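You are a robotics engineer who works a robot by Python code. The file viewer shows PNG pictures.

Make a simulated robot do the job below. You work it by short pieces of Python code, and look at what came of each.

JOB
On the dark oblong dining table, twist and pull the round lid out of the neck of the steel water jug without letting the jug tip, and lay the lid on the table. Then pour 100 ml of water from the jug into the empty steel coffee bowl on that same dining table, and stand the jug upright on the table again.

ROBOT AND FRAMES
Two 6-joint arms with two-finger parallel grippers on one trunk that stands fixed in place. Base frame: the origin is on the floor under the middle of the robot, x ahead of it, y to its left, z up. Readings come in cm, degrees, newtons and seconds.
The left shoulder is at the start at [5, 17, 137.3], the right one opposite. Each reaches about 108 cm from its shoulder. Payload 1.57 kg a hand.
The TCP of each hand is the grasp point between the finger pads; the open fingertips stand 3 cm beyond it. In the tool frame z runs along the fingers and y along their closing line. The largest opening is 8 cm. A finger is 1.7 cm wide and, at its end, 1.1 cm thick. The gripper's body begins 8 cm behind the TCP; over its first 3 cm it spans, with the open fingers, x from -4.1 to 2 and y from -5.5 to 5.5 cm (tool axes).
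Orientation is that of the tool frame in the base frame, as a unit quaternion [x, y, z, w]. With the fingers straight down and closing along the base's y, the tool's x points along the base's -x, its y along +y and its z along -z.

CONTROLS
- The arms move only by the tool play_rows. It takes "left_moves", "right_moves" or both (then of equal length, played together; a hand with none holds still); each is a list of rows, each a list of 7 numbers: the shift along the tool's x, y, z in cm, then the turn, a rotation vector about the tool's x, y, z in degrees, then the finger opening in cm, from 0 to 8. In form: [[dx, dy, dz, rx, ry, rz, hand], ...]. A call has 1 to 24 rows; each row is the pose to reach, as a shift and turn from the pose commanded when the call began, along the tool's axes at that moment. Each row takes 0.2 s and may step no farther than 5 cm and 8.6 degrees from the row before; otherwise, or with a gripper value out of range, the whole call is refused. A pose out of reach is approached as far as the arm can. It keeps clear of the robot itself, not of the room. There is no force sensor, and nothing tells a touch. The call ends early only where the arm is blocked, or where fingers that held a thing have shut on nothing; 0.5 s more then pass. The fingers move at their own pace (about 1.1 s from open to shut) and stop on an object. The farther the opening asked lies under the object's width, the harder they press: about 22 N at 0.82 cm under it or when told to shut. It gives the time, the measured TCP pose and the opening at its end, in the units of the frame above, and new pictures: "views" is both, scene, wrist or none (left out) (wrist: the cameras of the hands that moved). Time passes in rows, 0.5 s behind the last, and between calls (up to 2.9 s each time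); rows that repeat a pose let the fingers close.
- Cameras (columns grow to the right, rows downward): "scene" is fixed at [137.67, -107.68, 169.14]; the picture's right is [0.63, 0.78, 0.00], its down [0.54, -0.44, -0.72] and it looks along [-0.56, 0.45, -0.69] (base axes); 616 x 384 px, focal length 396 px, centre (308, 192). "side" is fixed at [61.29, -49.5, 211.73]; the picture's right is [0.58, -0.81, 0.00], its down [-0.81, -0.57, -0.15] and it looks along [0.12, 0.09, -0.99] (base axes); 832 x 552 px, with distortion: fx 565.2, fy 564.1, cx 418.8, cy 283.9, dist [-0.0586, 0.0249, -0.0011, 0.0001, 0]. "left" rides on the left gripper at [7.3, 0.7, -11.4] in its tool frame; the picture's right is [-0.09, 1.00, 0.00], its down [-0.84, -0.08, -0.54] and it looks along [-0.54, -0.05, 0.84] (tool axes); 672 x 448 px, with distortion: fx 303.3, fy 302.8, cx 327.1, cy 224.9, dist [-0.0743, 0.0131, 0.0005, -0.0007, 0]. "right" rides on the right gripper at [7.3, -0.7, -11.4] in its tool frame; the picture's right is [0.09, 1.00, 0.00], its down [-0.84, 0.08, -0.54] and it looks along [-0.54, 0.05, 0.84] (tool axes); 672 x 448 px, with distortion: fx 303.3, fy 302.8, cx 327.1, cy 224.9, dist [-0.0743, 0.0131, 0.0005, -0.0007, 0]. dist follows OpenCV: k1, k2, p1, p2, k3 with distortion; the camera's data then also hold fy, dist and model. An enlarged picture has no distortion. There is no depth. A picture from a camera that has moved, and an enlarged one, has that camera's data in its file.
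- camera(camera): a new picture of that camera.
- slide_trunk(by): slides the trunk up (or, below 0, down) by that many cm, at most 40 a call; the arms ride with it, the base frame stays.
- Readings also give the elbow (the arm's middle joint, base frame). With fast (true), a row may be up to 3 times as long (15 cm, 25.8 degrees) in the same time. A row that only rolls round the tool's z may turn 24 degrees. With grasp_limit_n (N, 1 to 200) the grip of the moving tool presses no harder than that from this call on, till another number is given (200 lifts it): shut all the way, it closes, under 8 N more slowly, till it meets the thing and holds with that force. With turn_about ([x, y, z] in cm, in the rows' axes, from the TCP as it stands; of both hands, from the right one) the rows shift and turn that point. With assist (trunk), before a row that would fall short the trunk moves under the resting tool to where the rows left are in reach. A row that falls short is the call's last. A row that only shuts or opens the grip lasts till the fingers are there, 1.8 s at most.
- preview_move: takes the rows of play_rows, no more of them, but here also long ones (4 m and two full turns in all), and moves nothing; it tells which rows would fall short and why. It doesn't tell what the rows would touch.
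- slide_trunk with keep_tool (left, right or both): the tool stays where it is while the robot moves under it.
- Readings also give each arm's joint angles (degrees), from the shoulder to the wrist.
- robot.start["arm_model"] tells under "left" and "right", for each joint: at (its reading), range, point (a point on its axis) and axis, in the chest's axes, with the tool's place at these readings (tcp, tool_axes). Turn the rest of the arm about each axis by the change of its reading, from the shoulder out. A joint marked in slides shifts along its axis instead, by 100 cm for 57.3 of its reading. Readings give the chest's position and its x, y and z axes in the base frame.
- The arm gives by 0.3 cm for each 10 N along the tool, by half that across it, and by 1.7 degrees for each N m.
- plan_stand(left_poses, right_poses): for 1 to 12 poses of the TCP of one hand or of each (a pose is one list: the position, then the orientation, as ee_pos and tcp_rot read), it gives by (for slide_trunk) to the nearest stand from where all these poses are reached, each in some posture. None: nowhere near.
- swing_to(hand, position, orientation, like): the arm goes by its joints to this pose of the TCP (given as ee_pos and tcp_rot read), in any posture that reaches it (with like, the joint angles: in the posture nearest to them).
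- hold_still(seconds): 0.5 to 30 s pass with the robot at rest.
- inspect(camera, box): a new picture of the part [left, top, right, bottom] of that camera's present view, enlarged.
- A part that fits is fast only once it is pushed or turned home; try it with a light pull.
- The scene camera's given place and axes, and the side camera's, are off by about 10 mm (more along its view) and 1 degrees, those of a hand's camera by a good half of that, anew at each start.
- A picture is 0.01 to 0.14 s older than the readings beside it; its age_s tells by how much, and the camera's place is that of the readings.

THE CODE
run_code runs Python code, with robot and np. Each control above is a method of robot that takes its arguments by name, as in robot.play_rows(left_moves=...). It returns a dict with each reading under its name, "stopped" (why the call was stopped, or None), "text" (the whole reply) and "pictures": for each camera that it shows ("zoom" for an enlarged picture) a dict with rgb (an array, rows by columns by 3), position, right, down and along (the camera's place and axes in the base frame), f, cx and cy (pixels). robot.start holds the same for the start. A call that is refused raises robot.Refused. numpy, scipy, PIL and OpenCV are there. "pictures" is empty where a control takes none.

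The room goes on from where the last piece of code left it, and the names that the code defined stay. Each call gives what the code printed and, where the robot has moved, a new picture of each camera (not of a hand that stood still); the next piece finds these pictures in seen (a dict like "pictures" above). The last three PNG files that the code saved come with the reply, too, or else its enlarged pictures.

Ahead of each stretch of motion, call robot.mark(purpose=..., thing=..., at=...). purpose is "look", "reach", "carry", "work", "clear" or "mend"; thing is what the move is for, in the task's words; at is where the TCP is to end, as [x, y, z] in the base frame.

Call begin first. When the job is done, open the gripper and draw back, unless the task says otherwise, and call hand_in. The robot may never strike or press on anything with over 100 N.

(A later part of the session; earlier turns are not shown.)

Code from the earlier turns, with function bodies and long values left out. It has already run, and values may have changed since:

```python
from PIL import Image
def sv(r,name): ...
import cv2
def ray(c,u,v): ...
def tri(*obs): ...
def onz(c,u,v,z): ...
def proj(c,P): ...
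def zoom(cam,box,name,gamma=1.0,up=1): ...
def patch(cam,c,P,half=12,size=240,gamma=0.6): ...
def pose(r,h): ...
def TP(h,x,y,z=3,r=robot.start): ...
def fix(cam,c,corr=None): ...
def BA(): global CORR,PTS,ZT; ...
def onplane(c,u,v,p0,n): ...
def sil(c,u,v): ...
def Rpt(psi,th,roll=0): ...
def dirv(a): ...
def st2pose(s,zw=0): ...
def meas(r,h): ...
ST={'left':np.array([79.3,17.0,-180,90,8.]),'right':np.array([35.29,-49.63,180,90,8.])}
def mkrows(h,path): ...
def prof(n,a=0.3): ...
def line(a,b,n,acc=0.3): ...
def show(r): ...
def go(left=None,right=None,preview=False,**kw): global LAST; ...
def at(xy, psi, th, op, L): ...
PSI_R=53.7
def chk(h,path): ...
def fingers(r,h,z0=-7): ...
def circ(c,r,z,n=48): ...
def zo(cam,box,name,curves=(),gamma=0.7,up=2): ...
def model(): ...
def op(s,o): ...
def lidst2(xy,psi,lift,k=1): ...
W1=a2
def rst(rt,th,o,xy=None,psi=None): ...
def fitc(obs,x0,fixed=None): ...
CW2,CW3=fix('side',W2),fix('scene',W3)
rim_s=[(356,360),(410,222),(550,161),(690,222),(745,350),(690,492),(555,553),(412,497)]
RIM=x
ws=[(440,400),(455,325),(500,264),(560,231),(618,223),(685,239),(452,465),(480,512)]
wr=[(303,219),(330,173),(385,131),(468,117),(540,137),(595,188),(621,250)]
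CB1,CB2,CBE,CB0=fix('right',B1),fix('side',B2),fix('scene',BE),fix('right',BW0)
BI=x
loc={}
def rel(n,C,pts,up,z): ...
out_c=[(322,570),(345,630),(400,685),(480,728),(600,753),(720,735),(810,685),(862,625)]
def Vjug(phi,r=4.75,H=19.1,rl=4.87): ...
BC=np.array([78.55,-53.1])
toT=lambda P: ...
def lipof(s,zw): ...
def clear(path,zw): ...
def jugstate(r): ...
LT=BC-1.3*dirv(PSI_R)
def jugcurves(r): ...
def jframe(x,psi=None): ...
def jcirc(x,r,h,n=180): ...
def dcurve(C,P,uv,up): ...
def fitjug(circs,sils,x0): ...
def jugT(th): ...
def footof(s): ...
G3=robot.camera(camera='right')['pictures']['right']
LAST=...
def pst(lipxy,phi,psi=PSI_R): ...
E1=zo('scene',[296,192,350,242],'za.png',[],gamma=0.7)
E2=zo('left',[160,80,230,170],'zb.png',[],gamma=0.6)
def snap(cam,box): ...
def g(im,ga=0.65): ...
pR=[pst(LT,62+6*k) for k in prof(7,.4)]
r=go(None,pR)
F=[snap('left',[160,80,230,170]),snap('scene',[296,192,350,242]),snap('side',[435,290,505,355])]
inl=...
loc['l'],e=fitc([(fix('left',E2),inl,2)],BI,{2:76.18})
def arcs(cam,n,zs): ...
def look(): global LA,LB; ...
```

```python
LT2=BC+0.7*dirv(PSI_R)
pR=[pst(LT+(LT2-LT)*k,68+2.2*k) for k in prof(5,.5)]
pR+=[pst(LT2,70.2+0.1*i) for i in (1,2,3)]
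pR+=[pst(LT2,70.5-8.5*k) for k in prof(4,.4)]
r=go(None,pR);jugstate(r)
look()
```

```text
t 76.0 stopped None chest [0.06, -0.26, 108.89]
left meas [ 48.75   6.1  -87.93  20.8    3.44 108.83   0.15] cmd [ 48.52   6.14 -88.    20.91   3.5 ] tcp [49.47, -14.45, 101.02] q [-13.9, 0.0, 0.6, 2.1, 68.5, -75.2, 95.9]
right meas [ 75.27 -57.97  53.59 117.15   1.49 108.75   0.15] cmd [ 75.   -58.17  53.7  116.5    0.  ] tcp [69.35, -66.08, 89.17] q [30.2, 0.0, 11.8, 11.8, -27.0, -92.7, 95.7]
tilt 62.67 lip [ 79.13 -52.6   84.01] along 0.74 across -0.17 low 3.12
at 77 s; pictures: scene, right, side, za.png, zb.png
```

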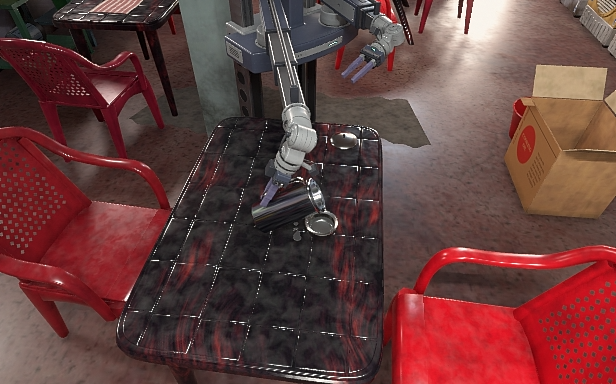

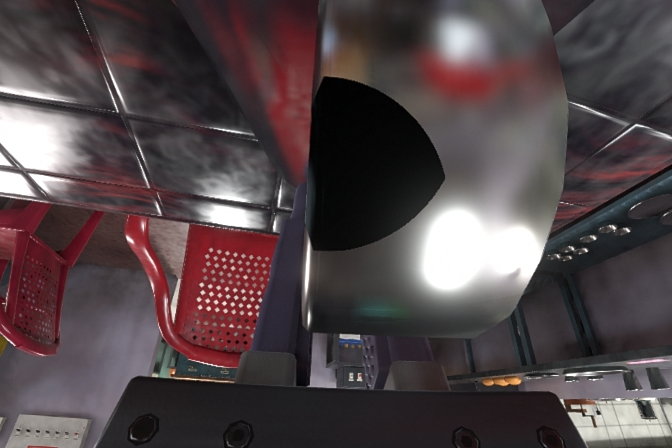

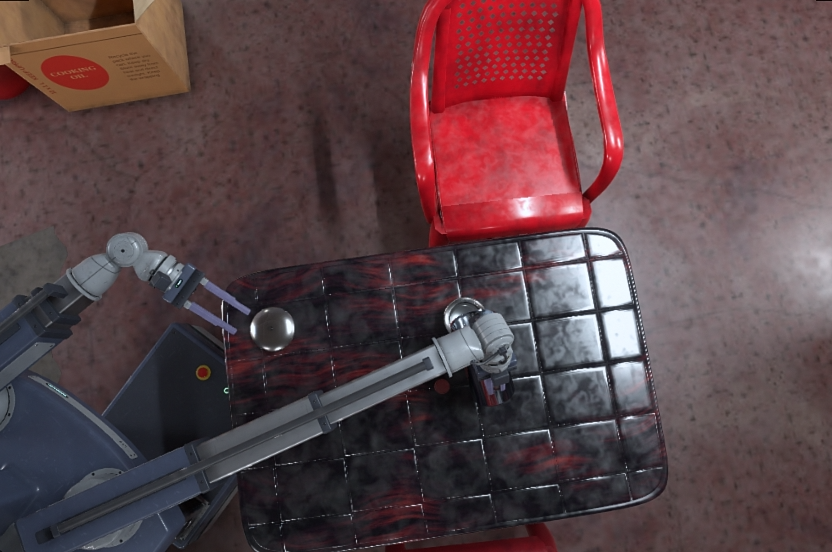

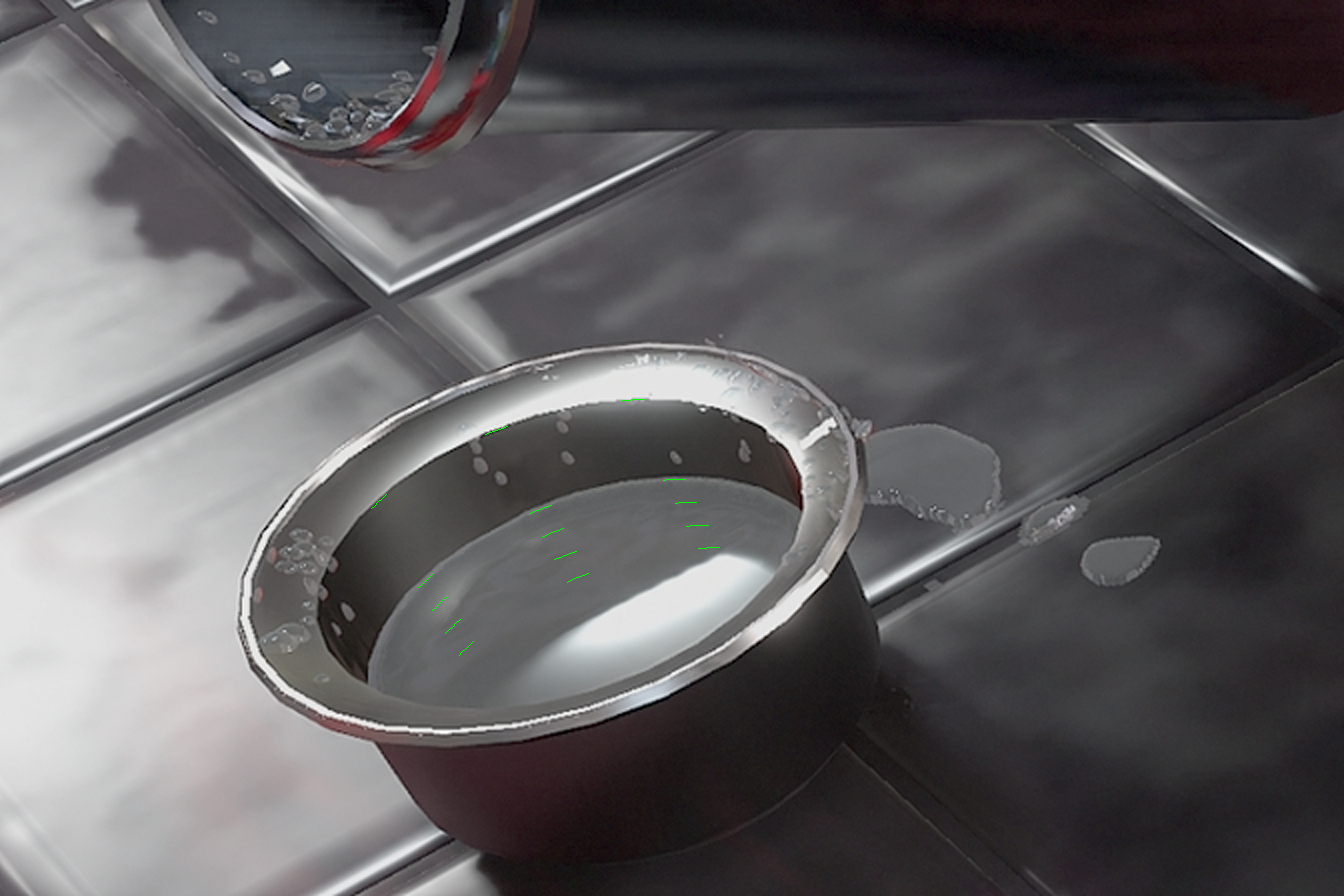

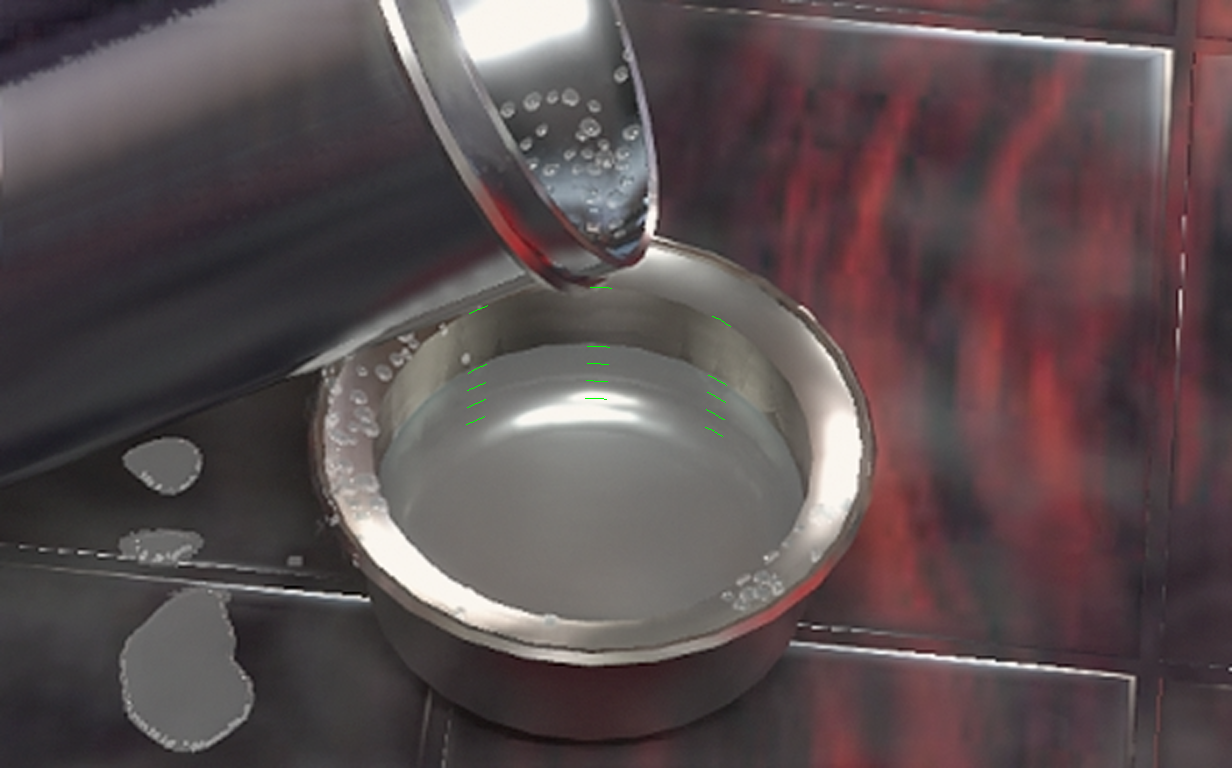

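```python
R7=LAST
M1=zo('left',[165,120,230,170],'za.png',[],gamma=0.7)
M2=zo('scene',[300,205,344,241],'zb.png',[],gamma=0.8)
M3=zo('side',[435,290,505,355],'zc.png',[],gamma=0.7,up=1.3)
```

```text
at 77 s; pictures: za.png, zb.png, zc.png
```

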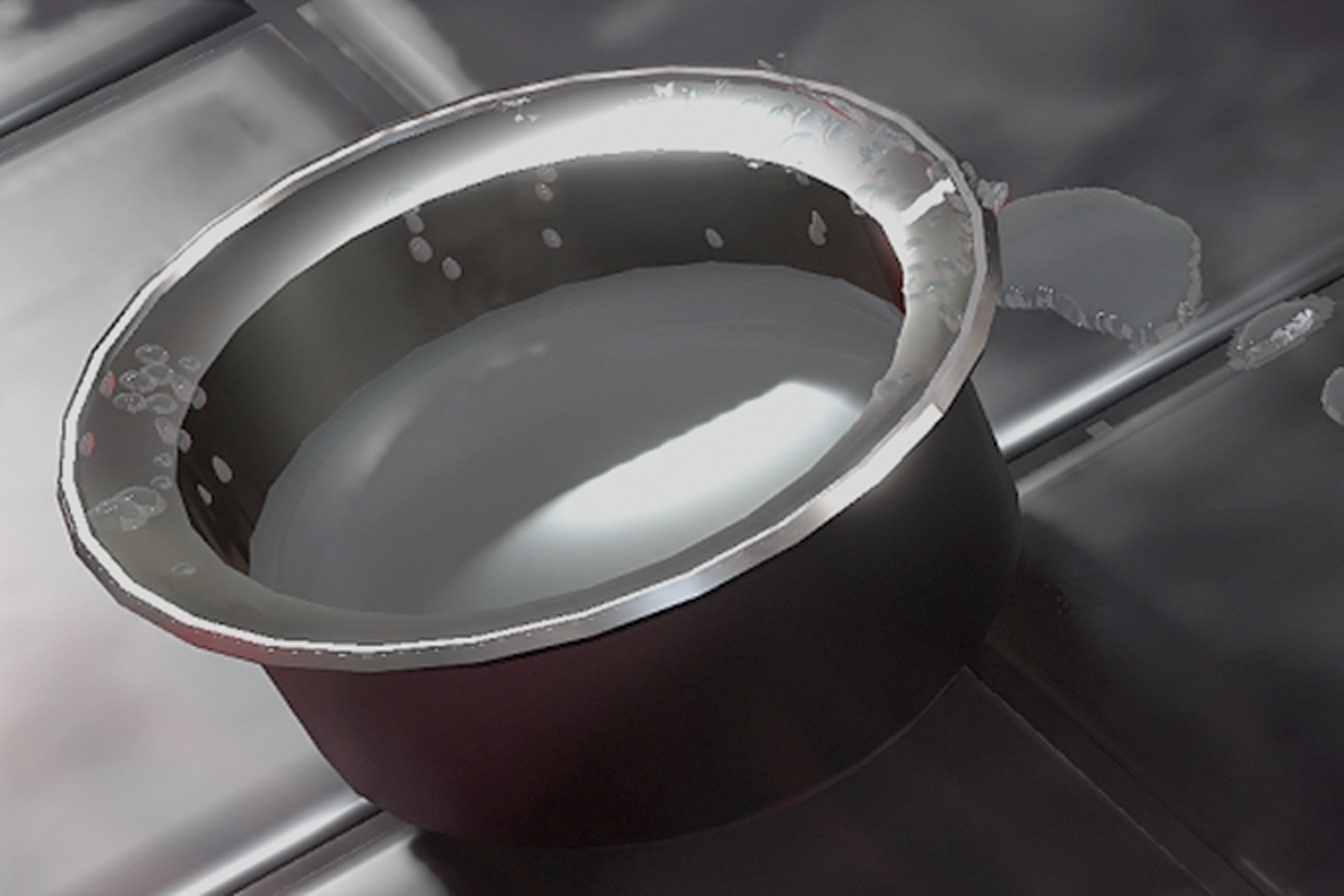

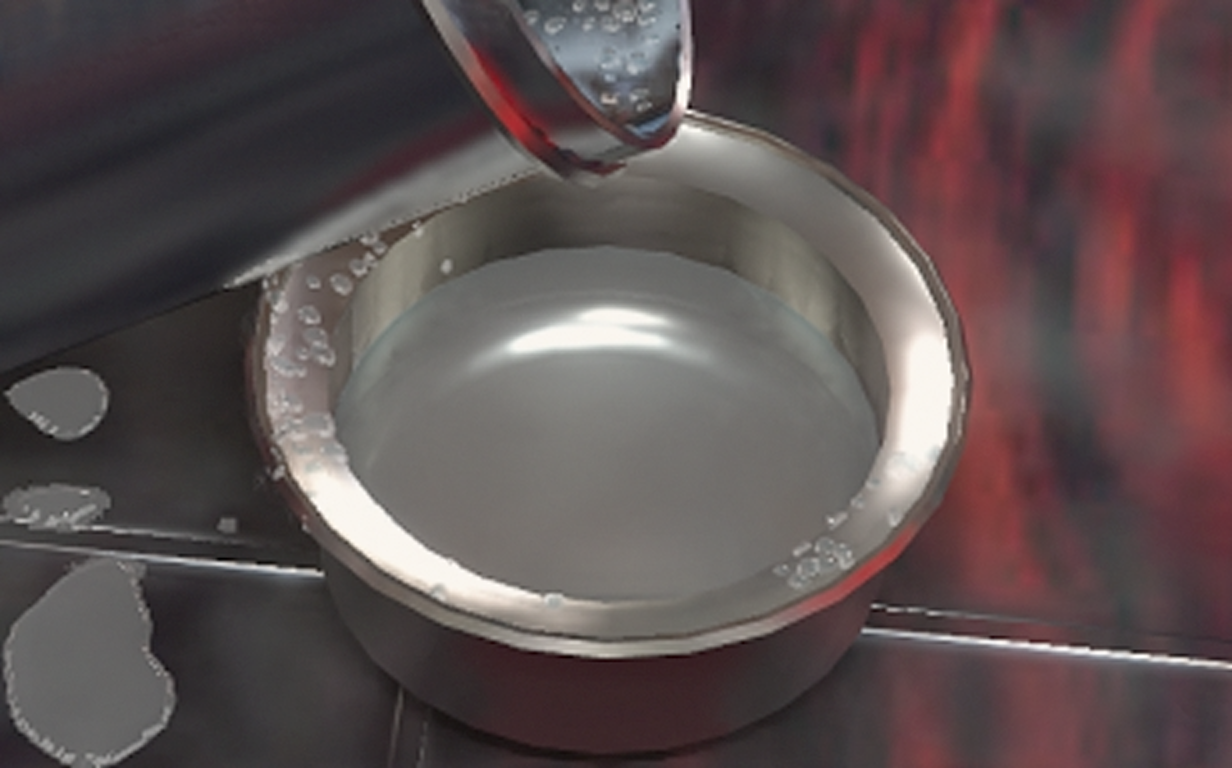

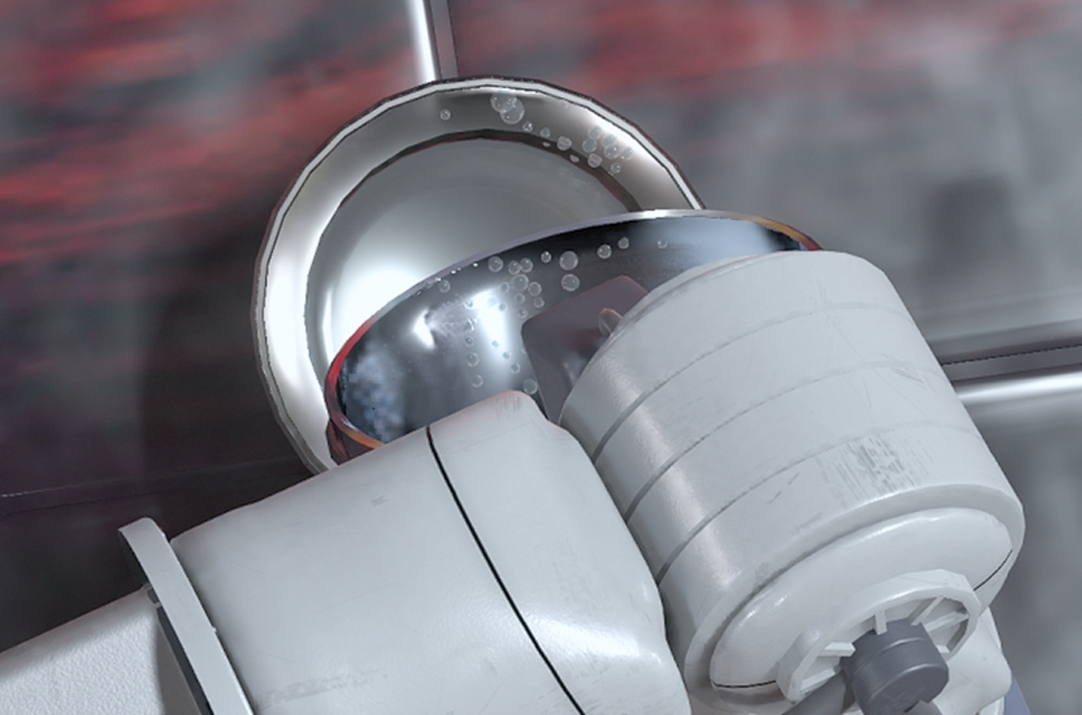

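```python
CM1,CM2=fix('left',M1),fix('scene',M2)
inl2=[(177,470),(195,385),(260,305),(400,214),(530,166),(660,150),(790,167),(870,215),(905,285),(880,375),(790,480),(640,572),(470,613),(330,607),(230,562)]
loc['l'],e=fitc([(CM1,inl2,2)],BI,{2:76.18});print(loc['l'],e)
def zwall(n,C,pts,up,r):
    o=[]
    for u,v in pts:
        p,d=ray(C,u/up,v/up);q=p[:2]-loc[n][:2];a=d[:2]@d[:2];b=q@d[:2];c=q@q-r*r;t=(-b+np.sqrt(max(0,b*b-a*c)))/a;o.append(p[2]+t*d[2])
    return np.array(o)
wl=[(270,487),(310,432),(395,347),(500,308),(600,279),(720,263),(820,274)]
wc=[(385,332),(445,282),(530,253),(610,247),(700,263),(780,303),(835,352)]
print('level left',zwall('l',CM1,wl,2,loc['l'][3]),'scene',zwall('c',CM2,wc,2,loc['c'][3]))
out_l=[(335,770),(400,820),(550,848),(700,835),(820,795),(920,720),(990,630),(1020,530)]
for z in (72.1,72.2,72.3,72.5,72.7,72.9): print(z,rel('l',CM1,out_l,2,z),rel('c',CBE,out_c,2,z)[2:6])
# first puddle edge (left camera), and the second (scene)
CF=fix('left',F[0]);pud=[(555,733),(580,700),(630,672),(700,635),(750,622),(800,606)]
for z in (72.3,72.5,72.7,72.9): print('puddle',z,rel('l',CF,pud,2,z),rel('c',fix('scene',F[1]),[(430,495),(480,466),(600,460),(690,485),(750,540)],2,z))
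# table height from the cap and groove next to the bowl
print(PTS['m0'],ZT)
for zb,r in((72.25,4.06),(72.35,4.06),(72.45,4.0),(72.5,3.95)): print(zb,r,np.pi*r*r*(74.6-zb)-2.6)
```

```text
[ 78.75 -53.25  76.18   4.08] 0.085
level left [74.63 74.64 74.79 74.62 74.58 74.58 74.56] scene [74.38 74.55 74.55 74.55 74.52 74.43 74.39]
72.1 [4.28 3.88 3.37 3.31 3.41 3.39 3.56 4.  ] [3.76 3.59 3.54 3.61]
72.2 [4.25 3.9  3.47 3.44 3.54 3.5  3.63 4.  ] [3.82 3.66 3.62 3.68]
72.3 [4.22 3.92 3.56 3.57 3.68 3.62 3.7  4.01] [3.87 3.73 3.7  3.75]
72.5 [4.19 3.99 3.76 3.83 3.95 3.85 3.85 4.04] [3.97 3.87 3.86 3.88]
72.7 [4.17 4.07 3.96 4.1  4.21 4.09 4.02 4.08] [4.08 4.01 4.02 4.02]
72.9 [4.17 4.17 4.18 4.36 4.48 4.33 4.19 4.15] [4.2  4.16 4.17 4.16]
puddle 72.3 [3.96 4.15 4.   4.33 4.46 4.95] [4.28 4.2  3.76 3.76 3.71]
puddle 72.5 [3.74 3.87 3.69 4.03 4.18 4.71] [4.18 4.06 3.59 3.61 3.63]
puddle 72.7 [3.52 3.6  3.39 3.73 3.91 4.47] [4.07 3.92 3.42 3.47 3.55]
puddle 72.9 [3.32 3.34 3.08 3.42 3.64 4.25] [3.98 3.78 3.25 3.33 3.48]
[ 62.27 -57.97  72.22] 71.94111452780693
72.25 4.06 119.09417816207456
72.35 4.06 113.91570249560358
72.45 4.0 105.47078728348846
72.5 3.95 100.33506869303271
at 77 s; pictures: none, as the robot has not moved
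```

```python
LH=np.array([60.69,-27.80])+5.0*dirv(PSI_R)
kk=prof(24,.4)
pR=[pst(LT2+(LH-LT2)*k**1.5,62-62.2*k) for k in kk]
chk('right',pR);clear(pR,108.75);go(None,pR,preview=True)
```

```text
right reach 51.6 81.2 bend 87.3 92.5
table [ 2.95  2.8   2.57  2.29  2.    1.75  1.56  1.49  1.55  1.75  2.09  2.57  3.19  3.95  4.84  5.84  6.9   7.99  9.04  9.99 10.8  11.41 11.77 11.87]
bowl [ 4.01  3.96  3.89  3.78  3.47  3.22  2.92  2.69  2.4   2.48  2.49  2.95  3.82  4.88  6.61  8.67 11.06 13.44 15.76 17.88 19.66 20.98 21.79 22.06]
right max step [2.67 3.65]
every row is in reach
at 77 s; pictures: scene, side
```

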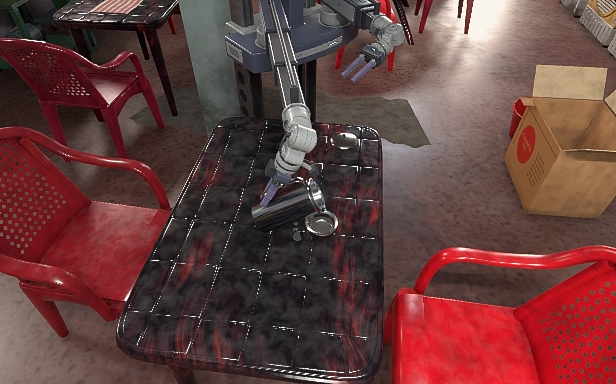

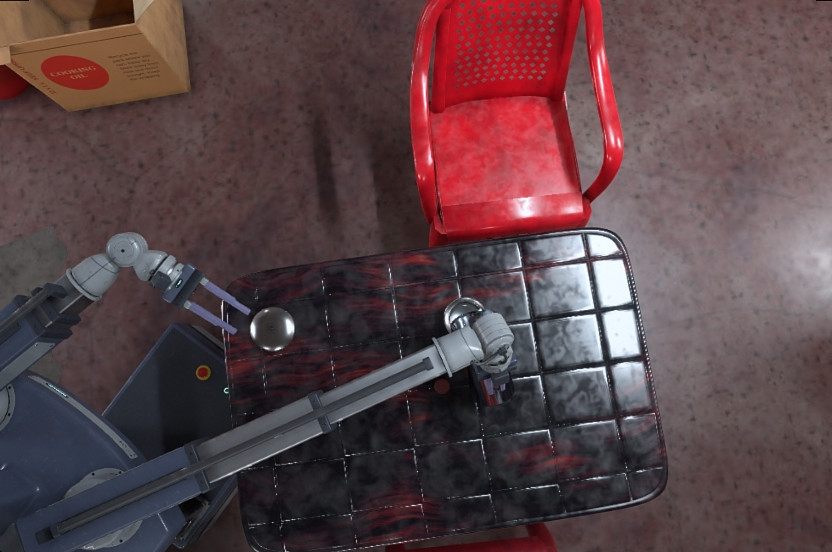

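```python
da,dc=dirv(PSI_R),dirv(PSI_R+90);D=LH-LT2
pR=[pst(LT2+da*(D@da)*k**1.9+dc*(D@dc)*k**1.15,62-62.2*k) for k in kk]
clear(pR,108.75)
robot.mark(purpose='carry',thing='steel water jug, upright on the table again',at=[float(a) for a in st2pose(pR[-1],96.95)[0]])
r=go(None,pR);jugstate(r)
G5=robot.camera(camera='right')['pictures']['right']
Image.fromarray(np.hstack([G3['rgb'],G5['rgb']])).save('zb.png')
a1=zo('scene',[300,75,390,180],'za.png',jugcurves(r),gamma=0.6)
```

```text
table [ 2.95  2.8   2.57  2.29  2.    1.75  1.56  1.49  1.55  1.75  2.09  2.57  3.19  3.95  4.84  5.84  6.9   7.99  9.04  9.99 10.8  11.41 11.77 11.87]
bowl [ 4.01  3.98  3.94  3.9   3.78  3.74  3.89  3.95  4.29  4.6   5.22  5.85  6.73  7.72  9.09 10.73 12.67 14.68 16.62 18.43 19.97 21.12 21.83 22.06]
t 82.8 stopped None chest [-0.06, -0.09, 108.85]
left meas [ 48.55   6.15 -87.93  20.8    3.44 108.83   0.15] cmd [ 48.52   6.14 -88.    20.91   3.5 ] tcp [49.27, -14.4, 101.02] q [-13.9, 0.0, 0.6, 2.1, 68.5, -75.2, 95.9]
right meas [ 48.93 -43.97  53.63  54.28   1.49 108.81  -0.22] cmd [ 48.95 -44.03  53.7   54.3    0.  ] tcp [56.49, -33.59, 90.95] q [31.6, 0.0, 3.3, 3.3, 35.7, -87.3, 94.0]
tilt 0.22 lip [ 63.64 -23.72 103.41] along 14.85 across 29.41 low 11.95
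at 83 s; pictures: scene, right, side, zb.png, za.png
```

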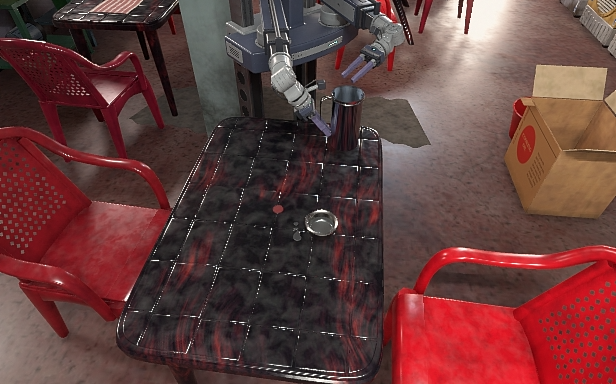

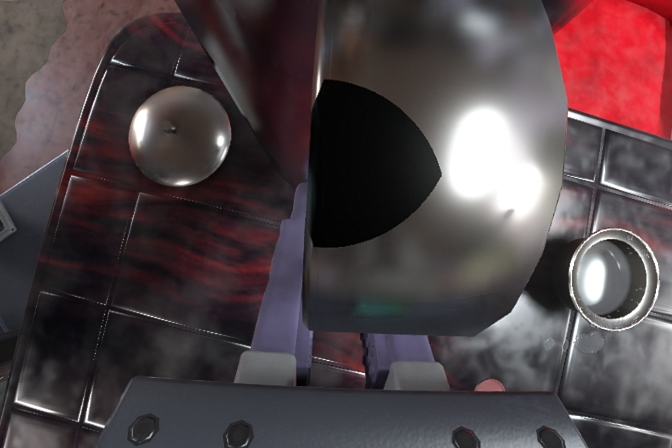

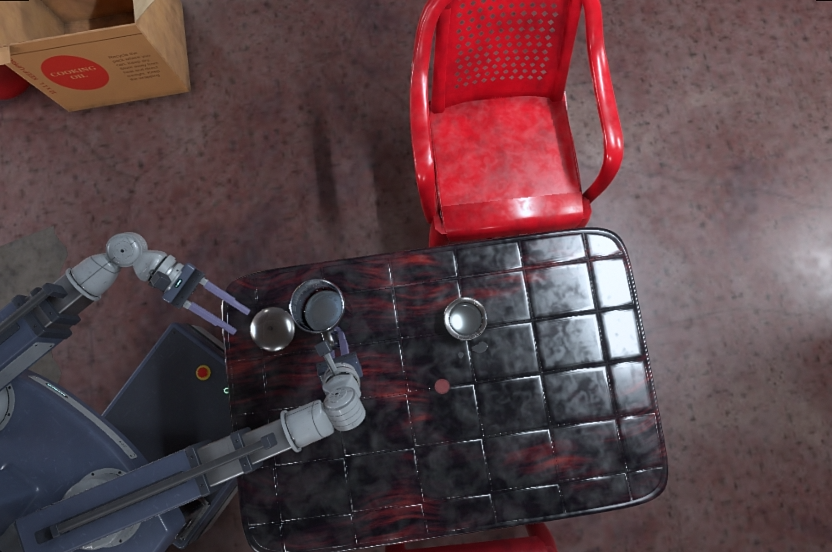

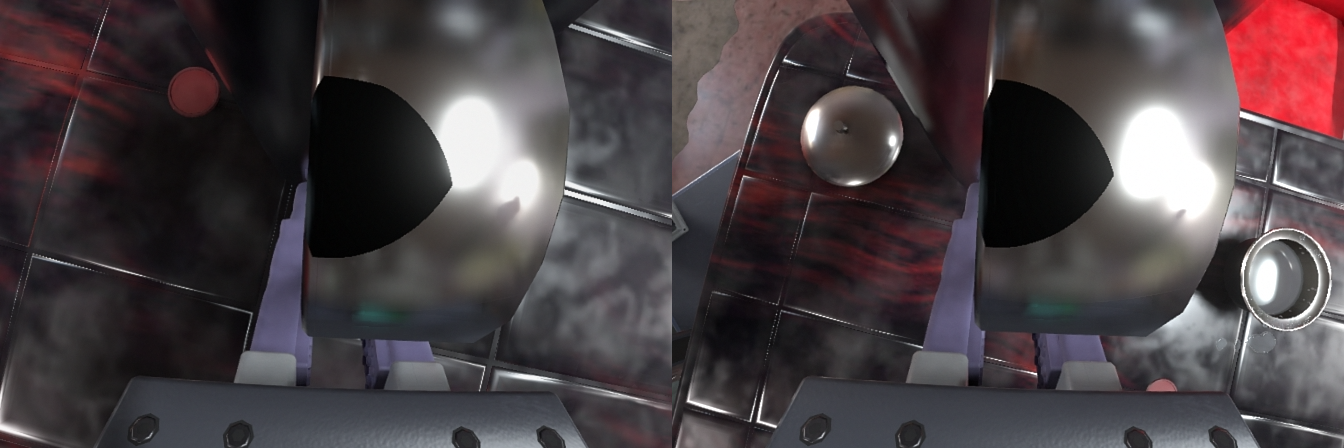

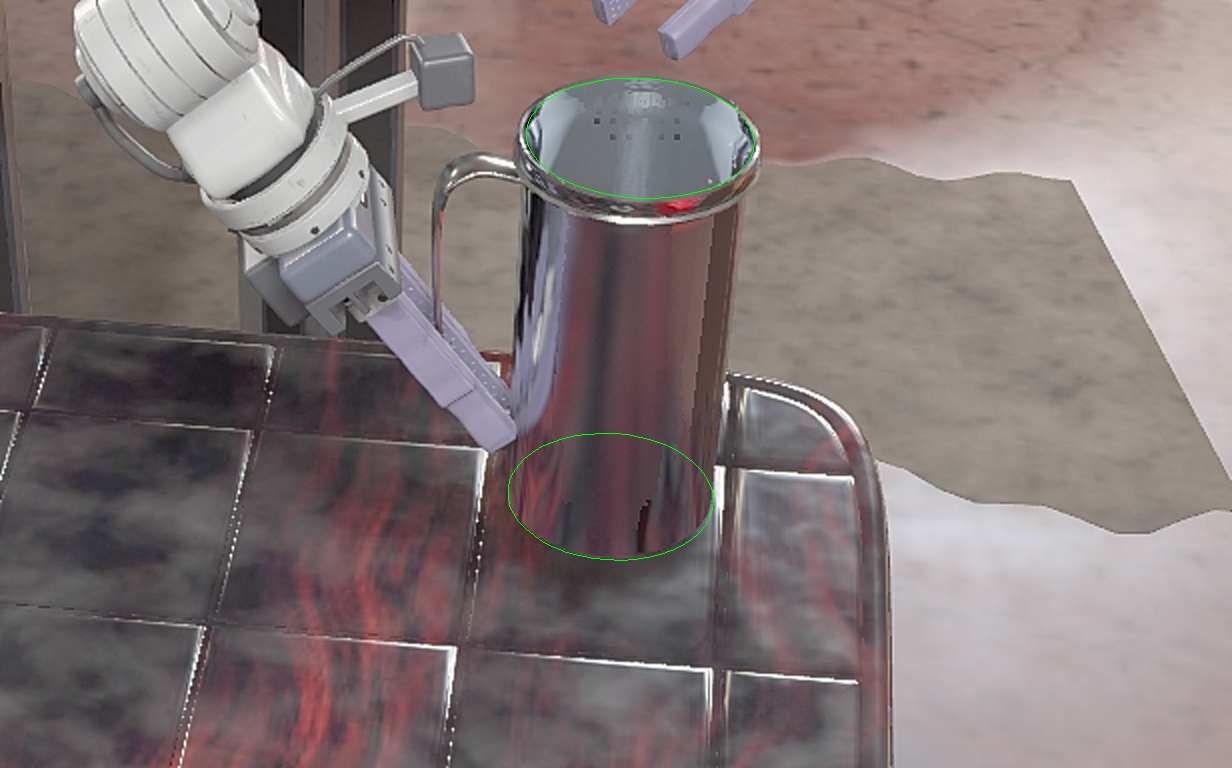

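```python
M4=zo('right',[550,215,672,365],'zc.png',[],gamma=0.6)
r=robot.slide_trunk(by=-11.9);LAST=r;show(r);jugstate(r)
robot.mark(purpose='clear',thing='steel water jug, standing on the table',at=[float(a) for a in st2pose(rst(15,45,8),102.7)[0]])
r=go(None,[op(ST['right'],5)])
cam=fix('right',robot.camera(camera='right')['pictures']['right'])['position'];print(cam,fix('right',W1)['position'])
r=robot.slide_trunk(by=round(float(97.7-cam[2]),2));LAST=r;show(r)
W5=zo('right',[130,0,580,200],'zb.png',[],up=1.5)
W6=zo('side',[285,270,375,360],'za.png',[],up=1.4)
```

```text
t 84.7 stopped None chest [-0.02, -0.02, 97.07]
left meas [ 48.53   6.18 -87.93  20.8    3.44  97.12   0.15] cmd [ 48.52   6.14 -88.    20.91   3.5 ] tcp [49.25, -14.37, 89.31] q [-13.9, 0.0, 0.6, 2.1, 68.5, -75.1, 95.9]
right meas [ 48.87 -43.88  53.65  54.38   1.49  96.99  -0.26] cmd [ 48.95 -44.03  53.7   54.3    0.  ] tcp [56.4, -33.51, 79.11] q [31.5, 0.0, 3.3, 3.3, 35.6, -87.3, 94.1]
tilt 0.11 lip [ 63.57 -23.63  91.55] along 14.88 across 29.52 low 0.10
t 86.3 stopped None chest [-0.07, -0.0, 97.07]
left meas [ 48.51   6.18 -87.98  20.87   3.44  97.17   0.21] cmd [ 48.52   6.14 -88.    20.91   3.5 ] tcp [49.21, -14.36, 89.33] q [-14.0, 0.0, 0.6, 2.1, 68.5, -75.1, 95.9]
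right meas [ 48.73 -44.15  53.42  53.91   5.    97.07  -0.23] cmd [ 48.95 -44.03  53.7   54.3    5.  ] tcp [56.4, -33.7, 79.29] q [31.7, 0.0, 3.3, 3.3, 35.9, -87.4, 93.9]
[ 55.85 -33.6   92.24] [ 55.68 -33.53  97.7 ]
t 87.6 stopped None chest [0.13, -0.08, 102.5]
left meas [ 48.61   6.09 -87.98  20.87   3.44 102.5    0.21] cmd [ 48.52   6.14 -88.    20.91   3.5 ] tcp [49.31, -14.45, 94.66] q [-13.9, 0.0, 0.6, 2.1, 68.4, -75.2, 95.9]
right meas [ 48.94 -44.05  53.58  53.99   5.   102.48  -0.23] cmd [ 48.95 -44.03  53.7   54.3    5.  ] tcp [56.56, -33.6, 84.68] q [31.6, 0.0, 3.3, 3.3, 35.8, -87.4, 94.0]
at 88 s; pictures: scene, right, left, side, zc.png, zb.png, za.png
```

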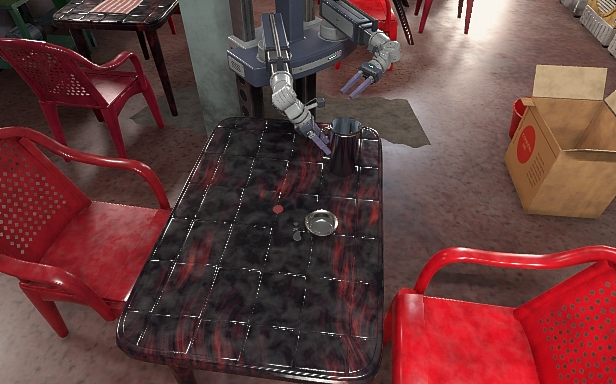

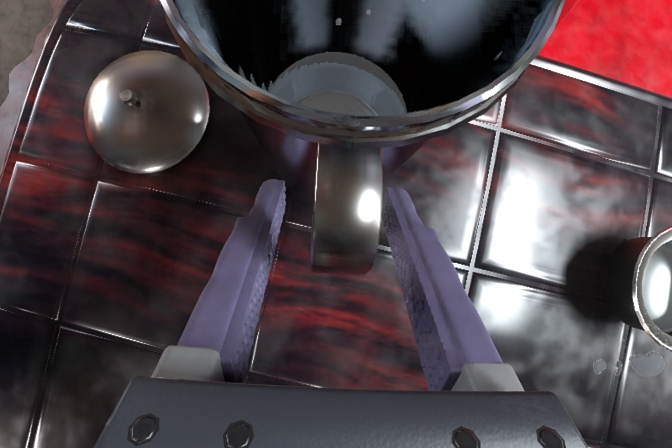

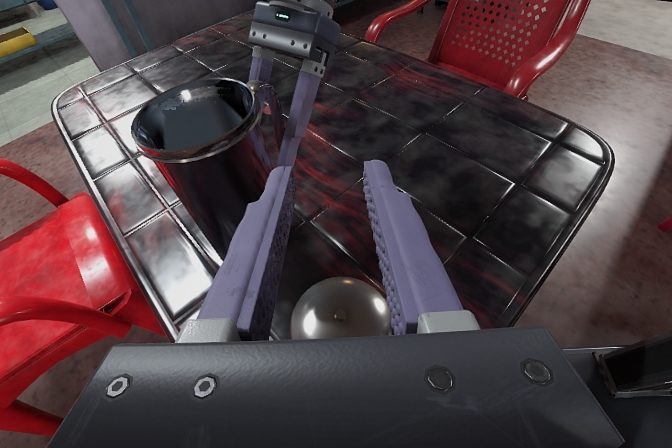

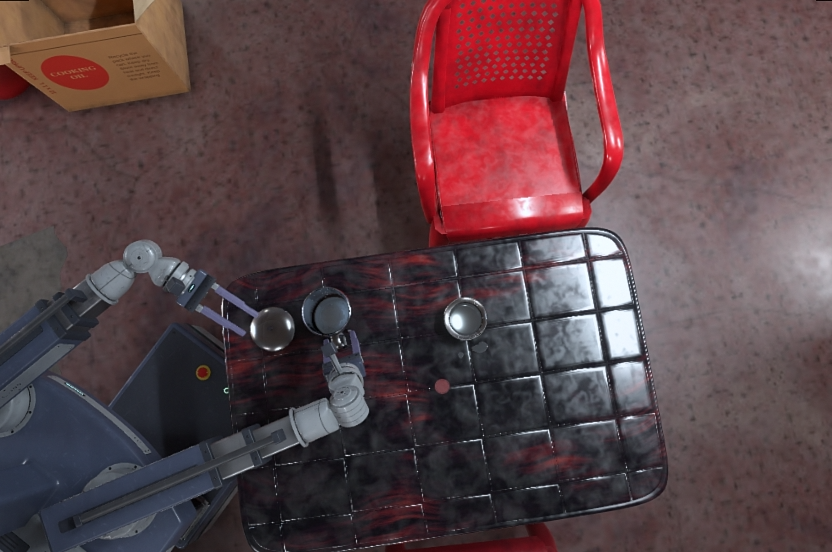

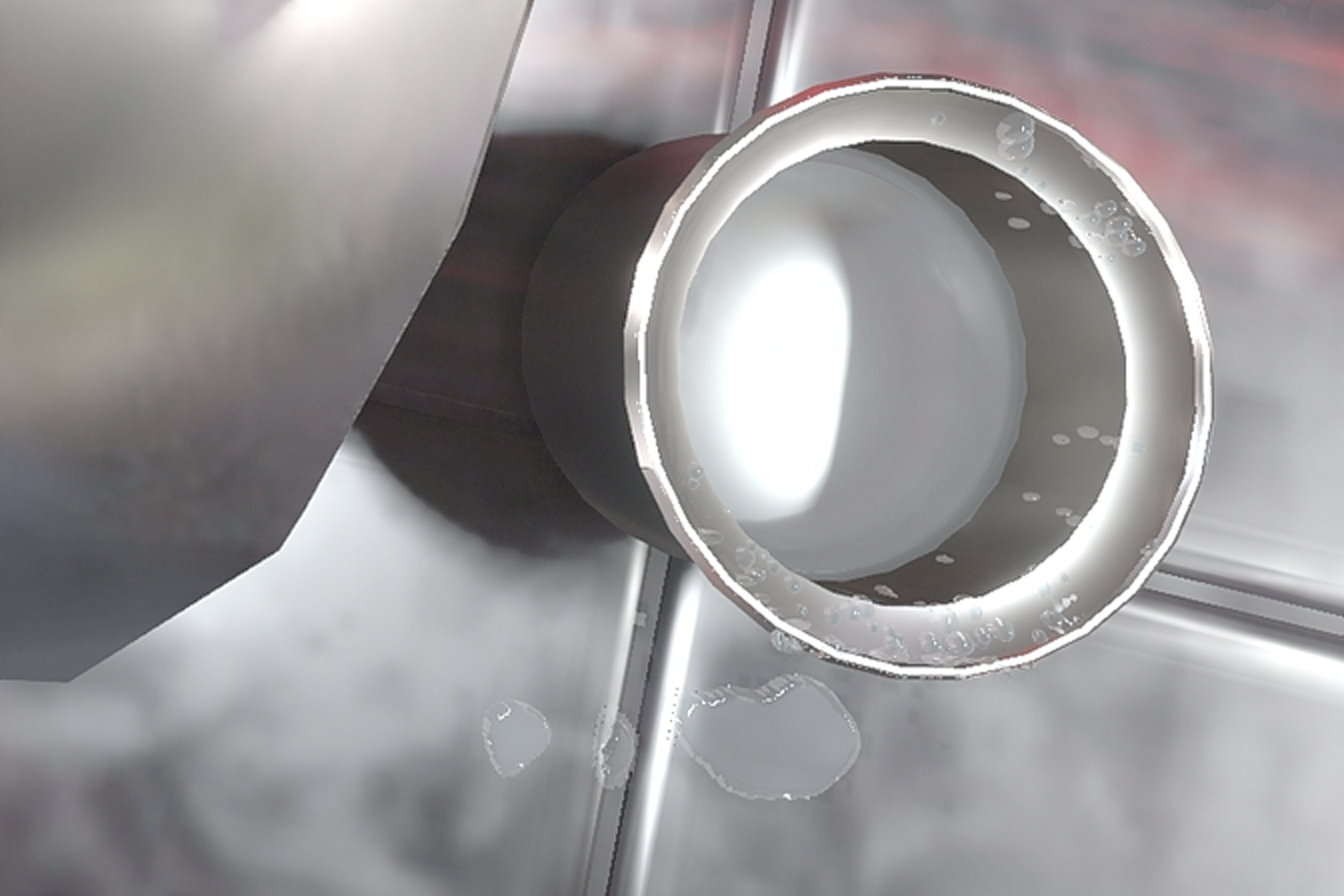

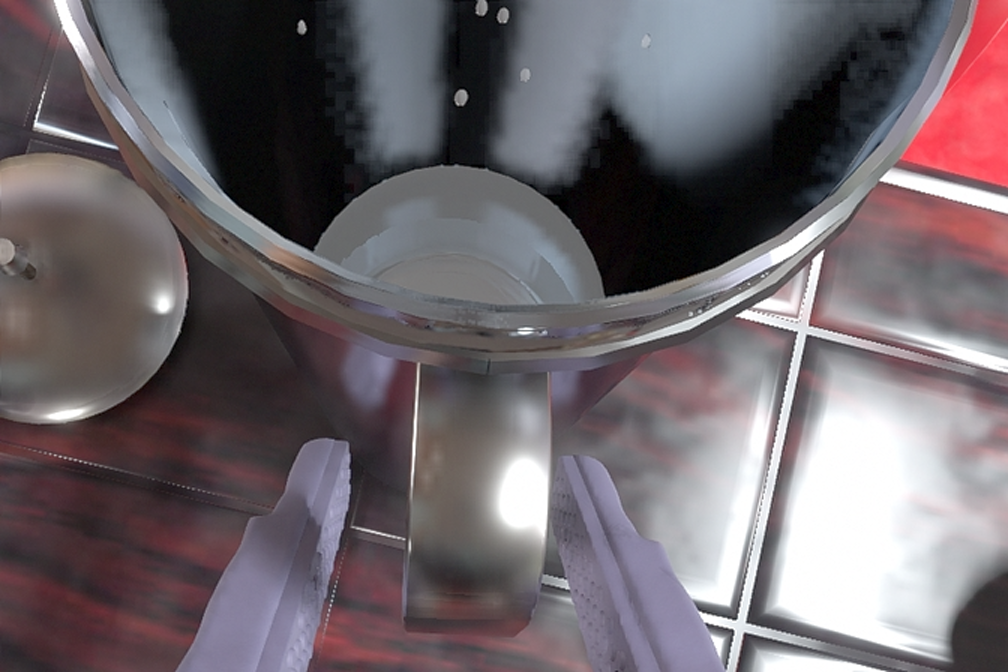

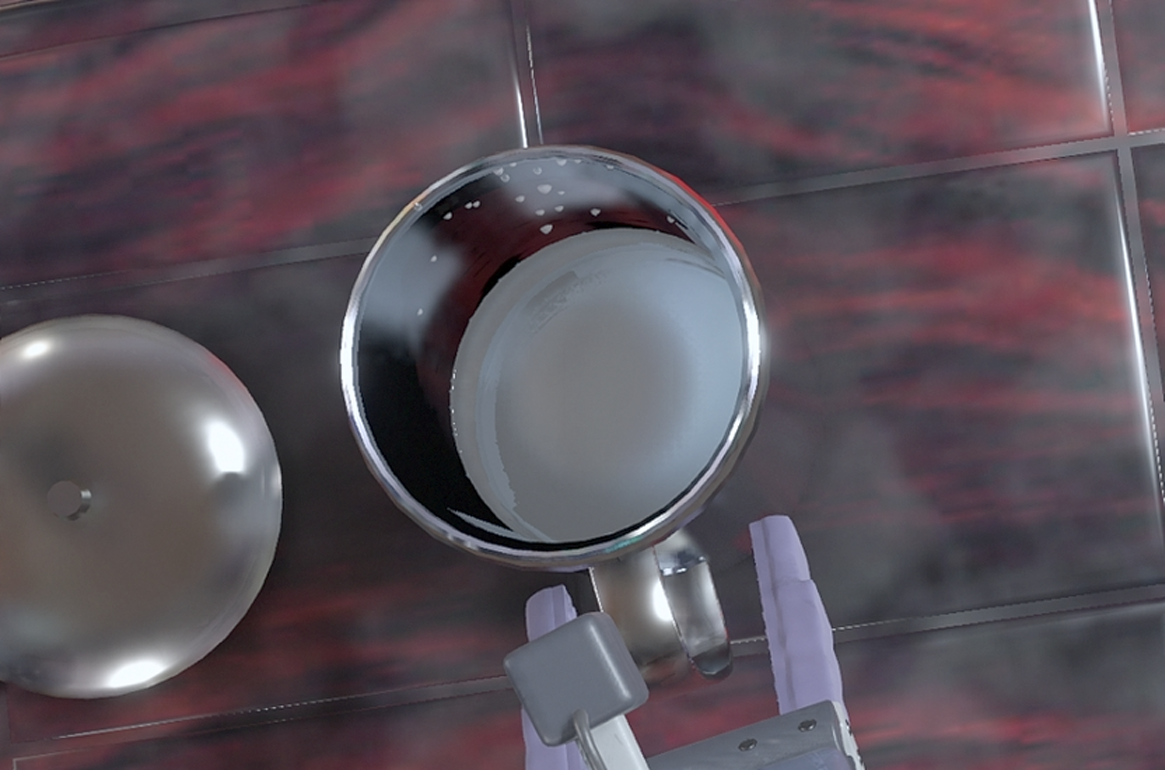

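```python
from scipy.ndimage import map_coordinates,gaussian_filter
def edgefit(C,x,angs,sign,span=0.25):
    im=gaussian_filter(C['rgb'].astype(float).mean(2),0.8);pts=[]
    for a in angs:
        rr=x[3]+np.linspace(-span,span,101);P=np.stack([x[0]+rr*np.cos(a),x[1]+rr*np.sin(a),np.full(101,x[2])],1);Q=proj(C,P)
        if Q.min()<2 or Q[:,0].max()>im.shape[1]-2 or Q[:,1].max()>im.shape[0]-2: continue
        v=map_coordinates(im,[Q[:,1]-.5,Q[:,0]-.5],order=1);gr=np.gradient(v)*sign;i=gr.argmax()
        if 5<i<95: pts.append(Q[i])
    return pts
CW6,CW5,CW1=fix('side',W6),fix('right',W5),fix('right',W1)
rim6=[(358,357),(412,219),(552,158),(692,219),(747,347),(692,489),(557,550),(414,494)]
xa,_=fitc([(CW2,rim_s,1.4)],RIM,{2:91.4});xb,_=fitc([(CW6,rim6,1.4)],RIM,{2:91.4});print(xa,xb)
w6=[(451,400),(463,335),(500,279),(560,241),(622,228),(685,241),(462,465),(490,512)]
w5=[(316,246),(352,201),(400,174),(455,164),(520,182),(572,222),(600,275)]
for name,C,pts,up,c in (('side before',CW2,ws,1.4,xa),('side after',CW6,w6,1.4,xb),('right before',CW1,wr,1.5,xa),('right after',CW5,w5,1.5,xb)):
    loc['j']=c
    z=zwall('j',C,pts,up,4.68);print(name,z)
    x,_=fitc([(C,pts,up)],[c[0],c[1],80,4.68],{2:float(np.median(z))})
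    v=c[:2]-C['position'][:2];a0=np.arctan2(v[1],v[0])
    e=edgefit(C,x,a0+np.linspace(-.7,.7,41),-1);z=zwall('j',C,e,1,4.68);print('   auto',np.median(z).round(3),z.std().round(3),len(e))
# the jug's centre as the right camera itself sees it
r1_=[(105,0),(150,85),(215,165),(290,222),(390,272),(500,290),(600,285),(700,258),(800,200),(890,110),(950,10)]
r5_=[(93,0),(130,95),(205,182),(290,238),(390,285),(490,304),(590,300),(700,272),(800,213),(890,120),(950,15)]
for C,p_,w_ in ((CW1,r1_,wr),(CW5,r5_,w5)):
    x,e=fitc([(C,p_,1.5)],RIM,{2:91.4,3:4.78});loc['j']=x;print(x,e,zwall('j',C,w_[2:5],1.5,4.68))
print('area',np.pi*4.68**2)
```

```text
[ 60.67 -27.82  91.4    4.86] [ 60.76 -27.82  91.4    4.86]
side before [80.16 80.63 81.02 81.16 81.27 81.53 80.05 80.  ]
   auto 80.792 0.186 41
side after [78.72 79.13 79.36 79.32 79.62 79.45 78.66 78.48]
   auto 79.221 0.206 41
right before [80.11 80.42 80.63 80.75 80.93 80.98 80.99]
   auto 80.687 0.1 41
right after [78.61 78.9  79.08 79.29 79.35 79.55 79.68]
   auto 79.258 0.155 41
[ 60.79 -27.9   91.4    4.78] 0.063 [80.72 80.73 80.82]
[ 60.97 -27.97  91.4    4.78] 0.093 [79.24 79.31 79.19]
area 68.80841893598507
at 88 s; pictures: none, as the robot has not moved
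```

```python
tR=rst(16,40,8)
robot.mark(purpose='clear',thing='steel water jug, standing on the table',at=[float(a) for a in st2pose(tR,102.5)[0]])
pR=[rst(5.5+10.5*k,54.3-14.3*k,5+3*k) for k in prof(9,.4)]
pL=line(ST['left'],op(ST['left'],8),9,.4)
r=go(pL,pR)
a1=zo('scene',[255,95,400,250],'za.png',[],gamma=0.65)
```

```text
t 89.8 stopped None chest [0.12, -0.09, 102.48]
left meas [ 48.62   6.1  -88.05  20.91   7.83 102.48   0.16] cmd [ 48.52   6.14 -88.    20.91   8.  ] tcp [49.3, -14.44, 94.63] q [-13.9, 0.0, 0.6, 2.1, 68.4, -75.2, 96.0]
right meas [ 39.55 -56.16  53.5   39.71   7.96 102.37   0.17] cmd [ 39.82 -56.1   53.7   40.     8.  ] tcp [49.65, -42.58, 88.31] q [48.4, 0.0, 3.5, 3.5, 49.6, -99.1, 82.1]
at 90 s; pictures: scene, right, left, side, za.png
```

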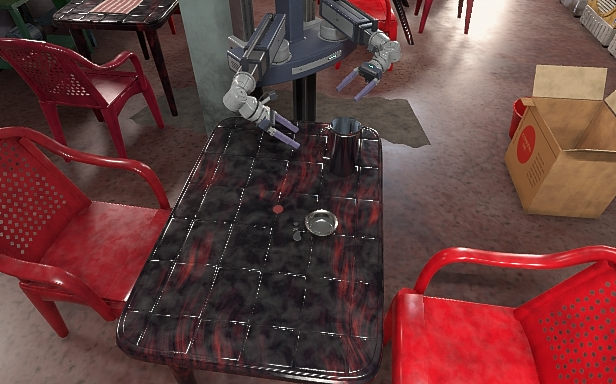

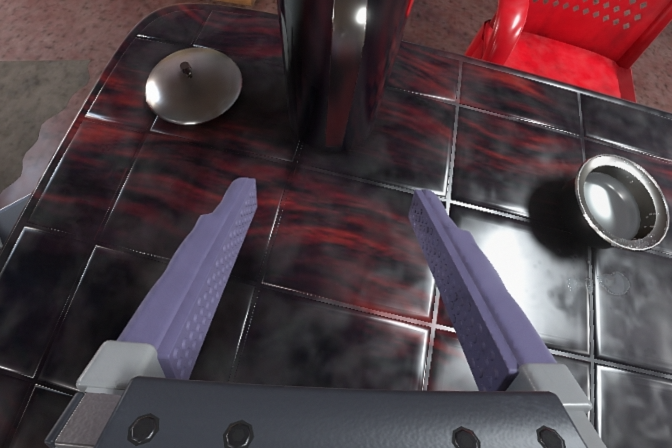

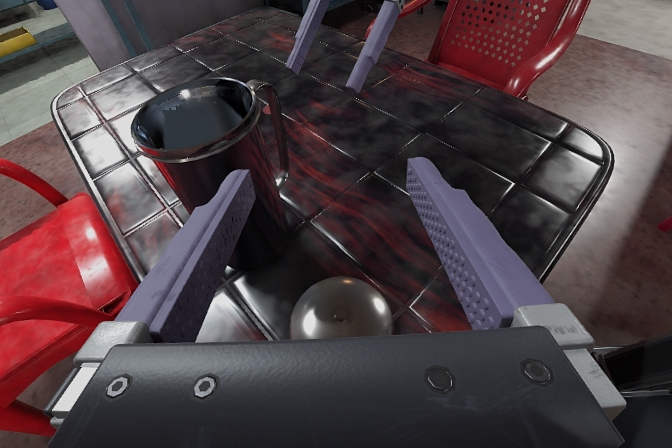

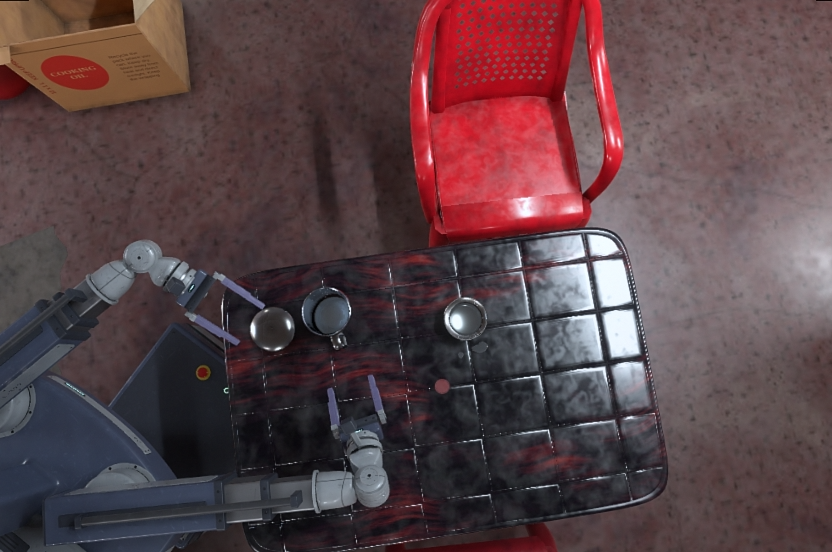

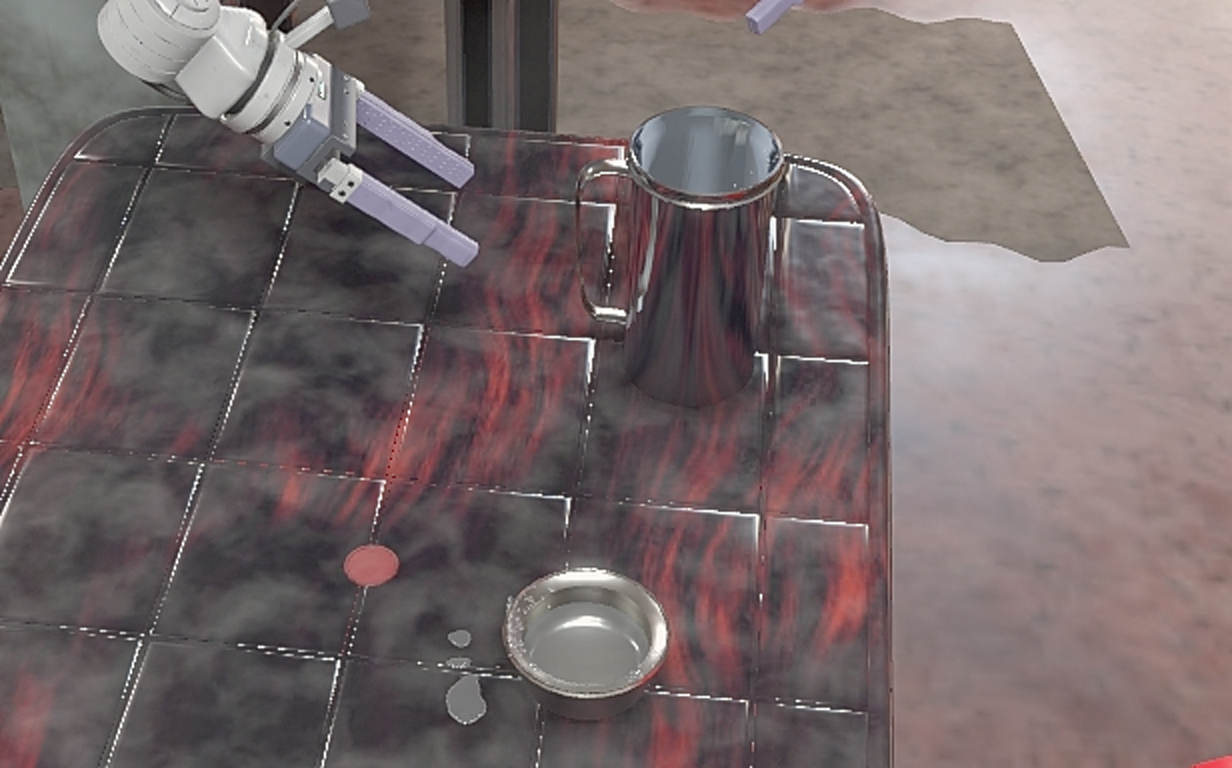

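Request:
hand_in()

```text
Handed in.
```

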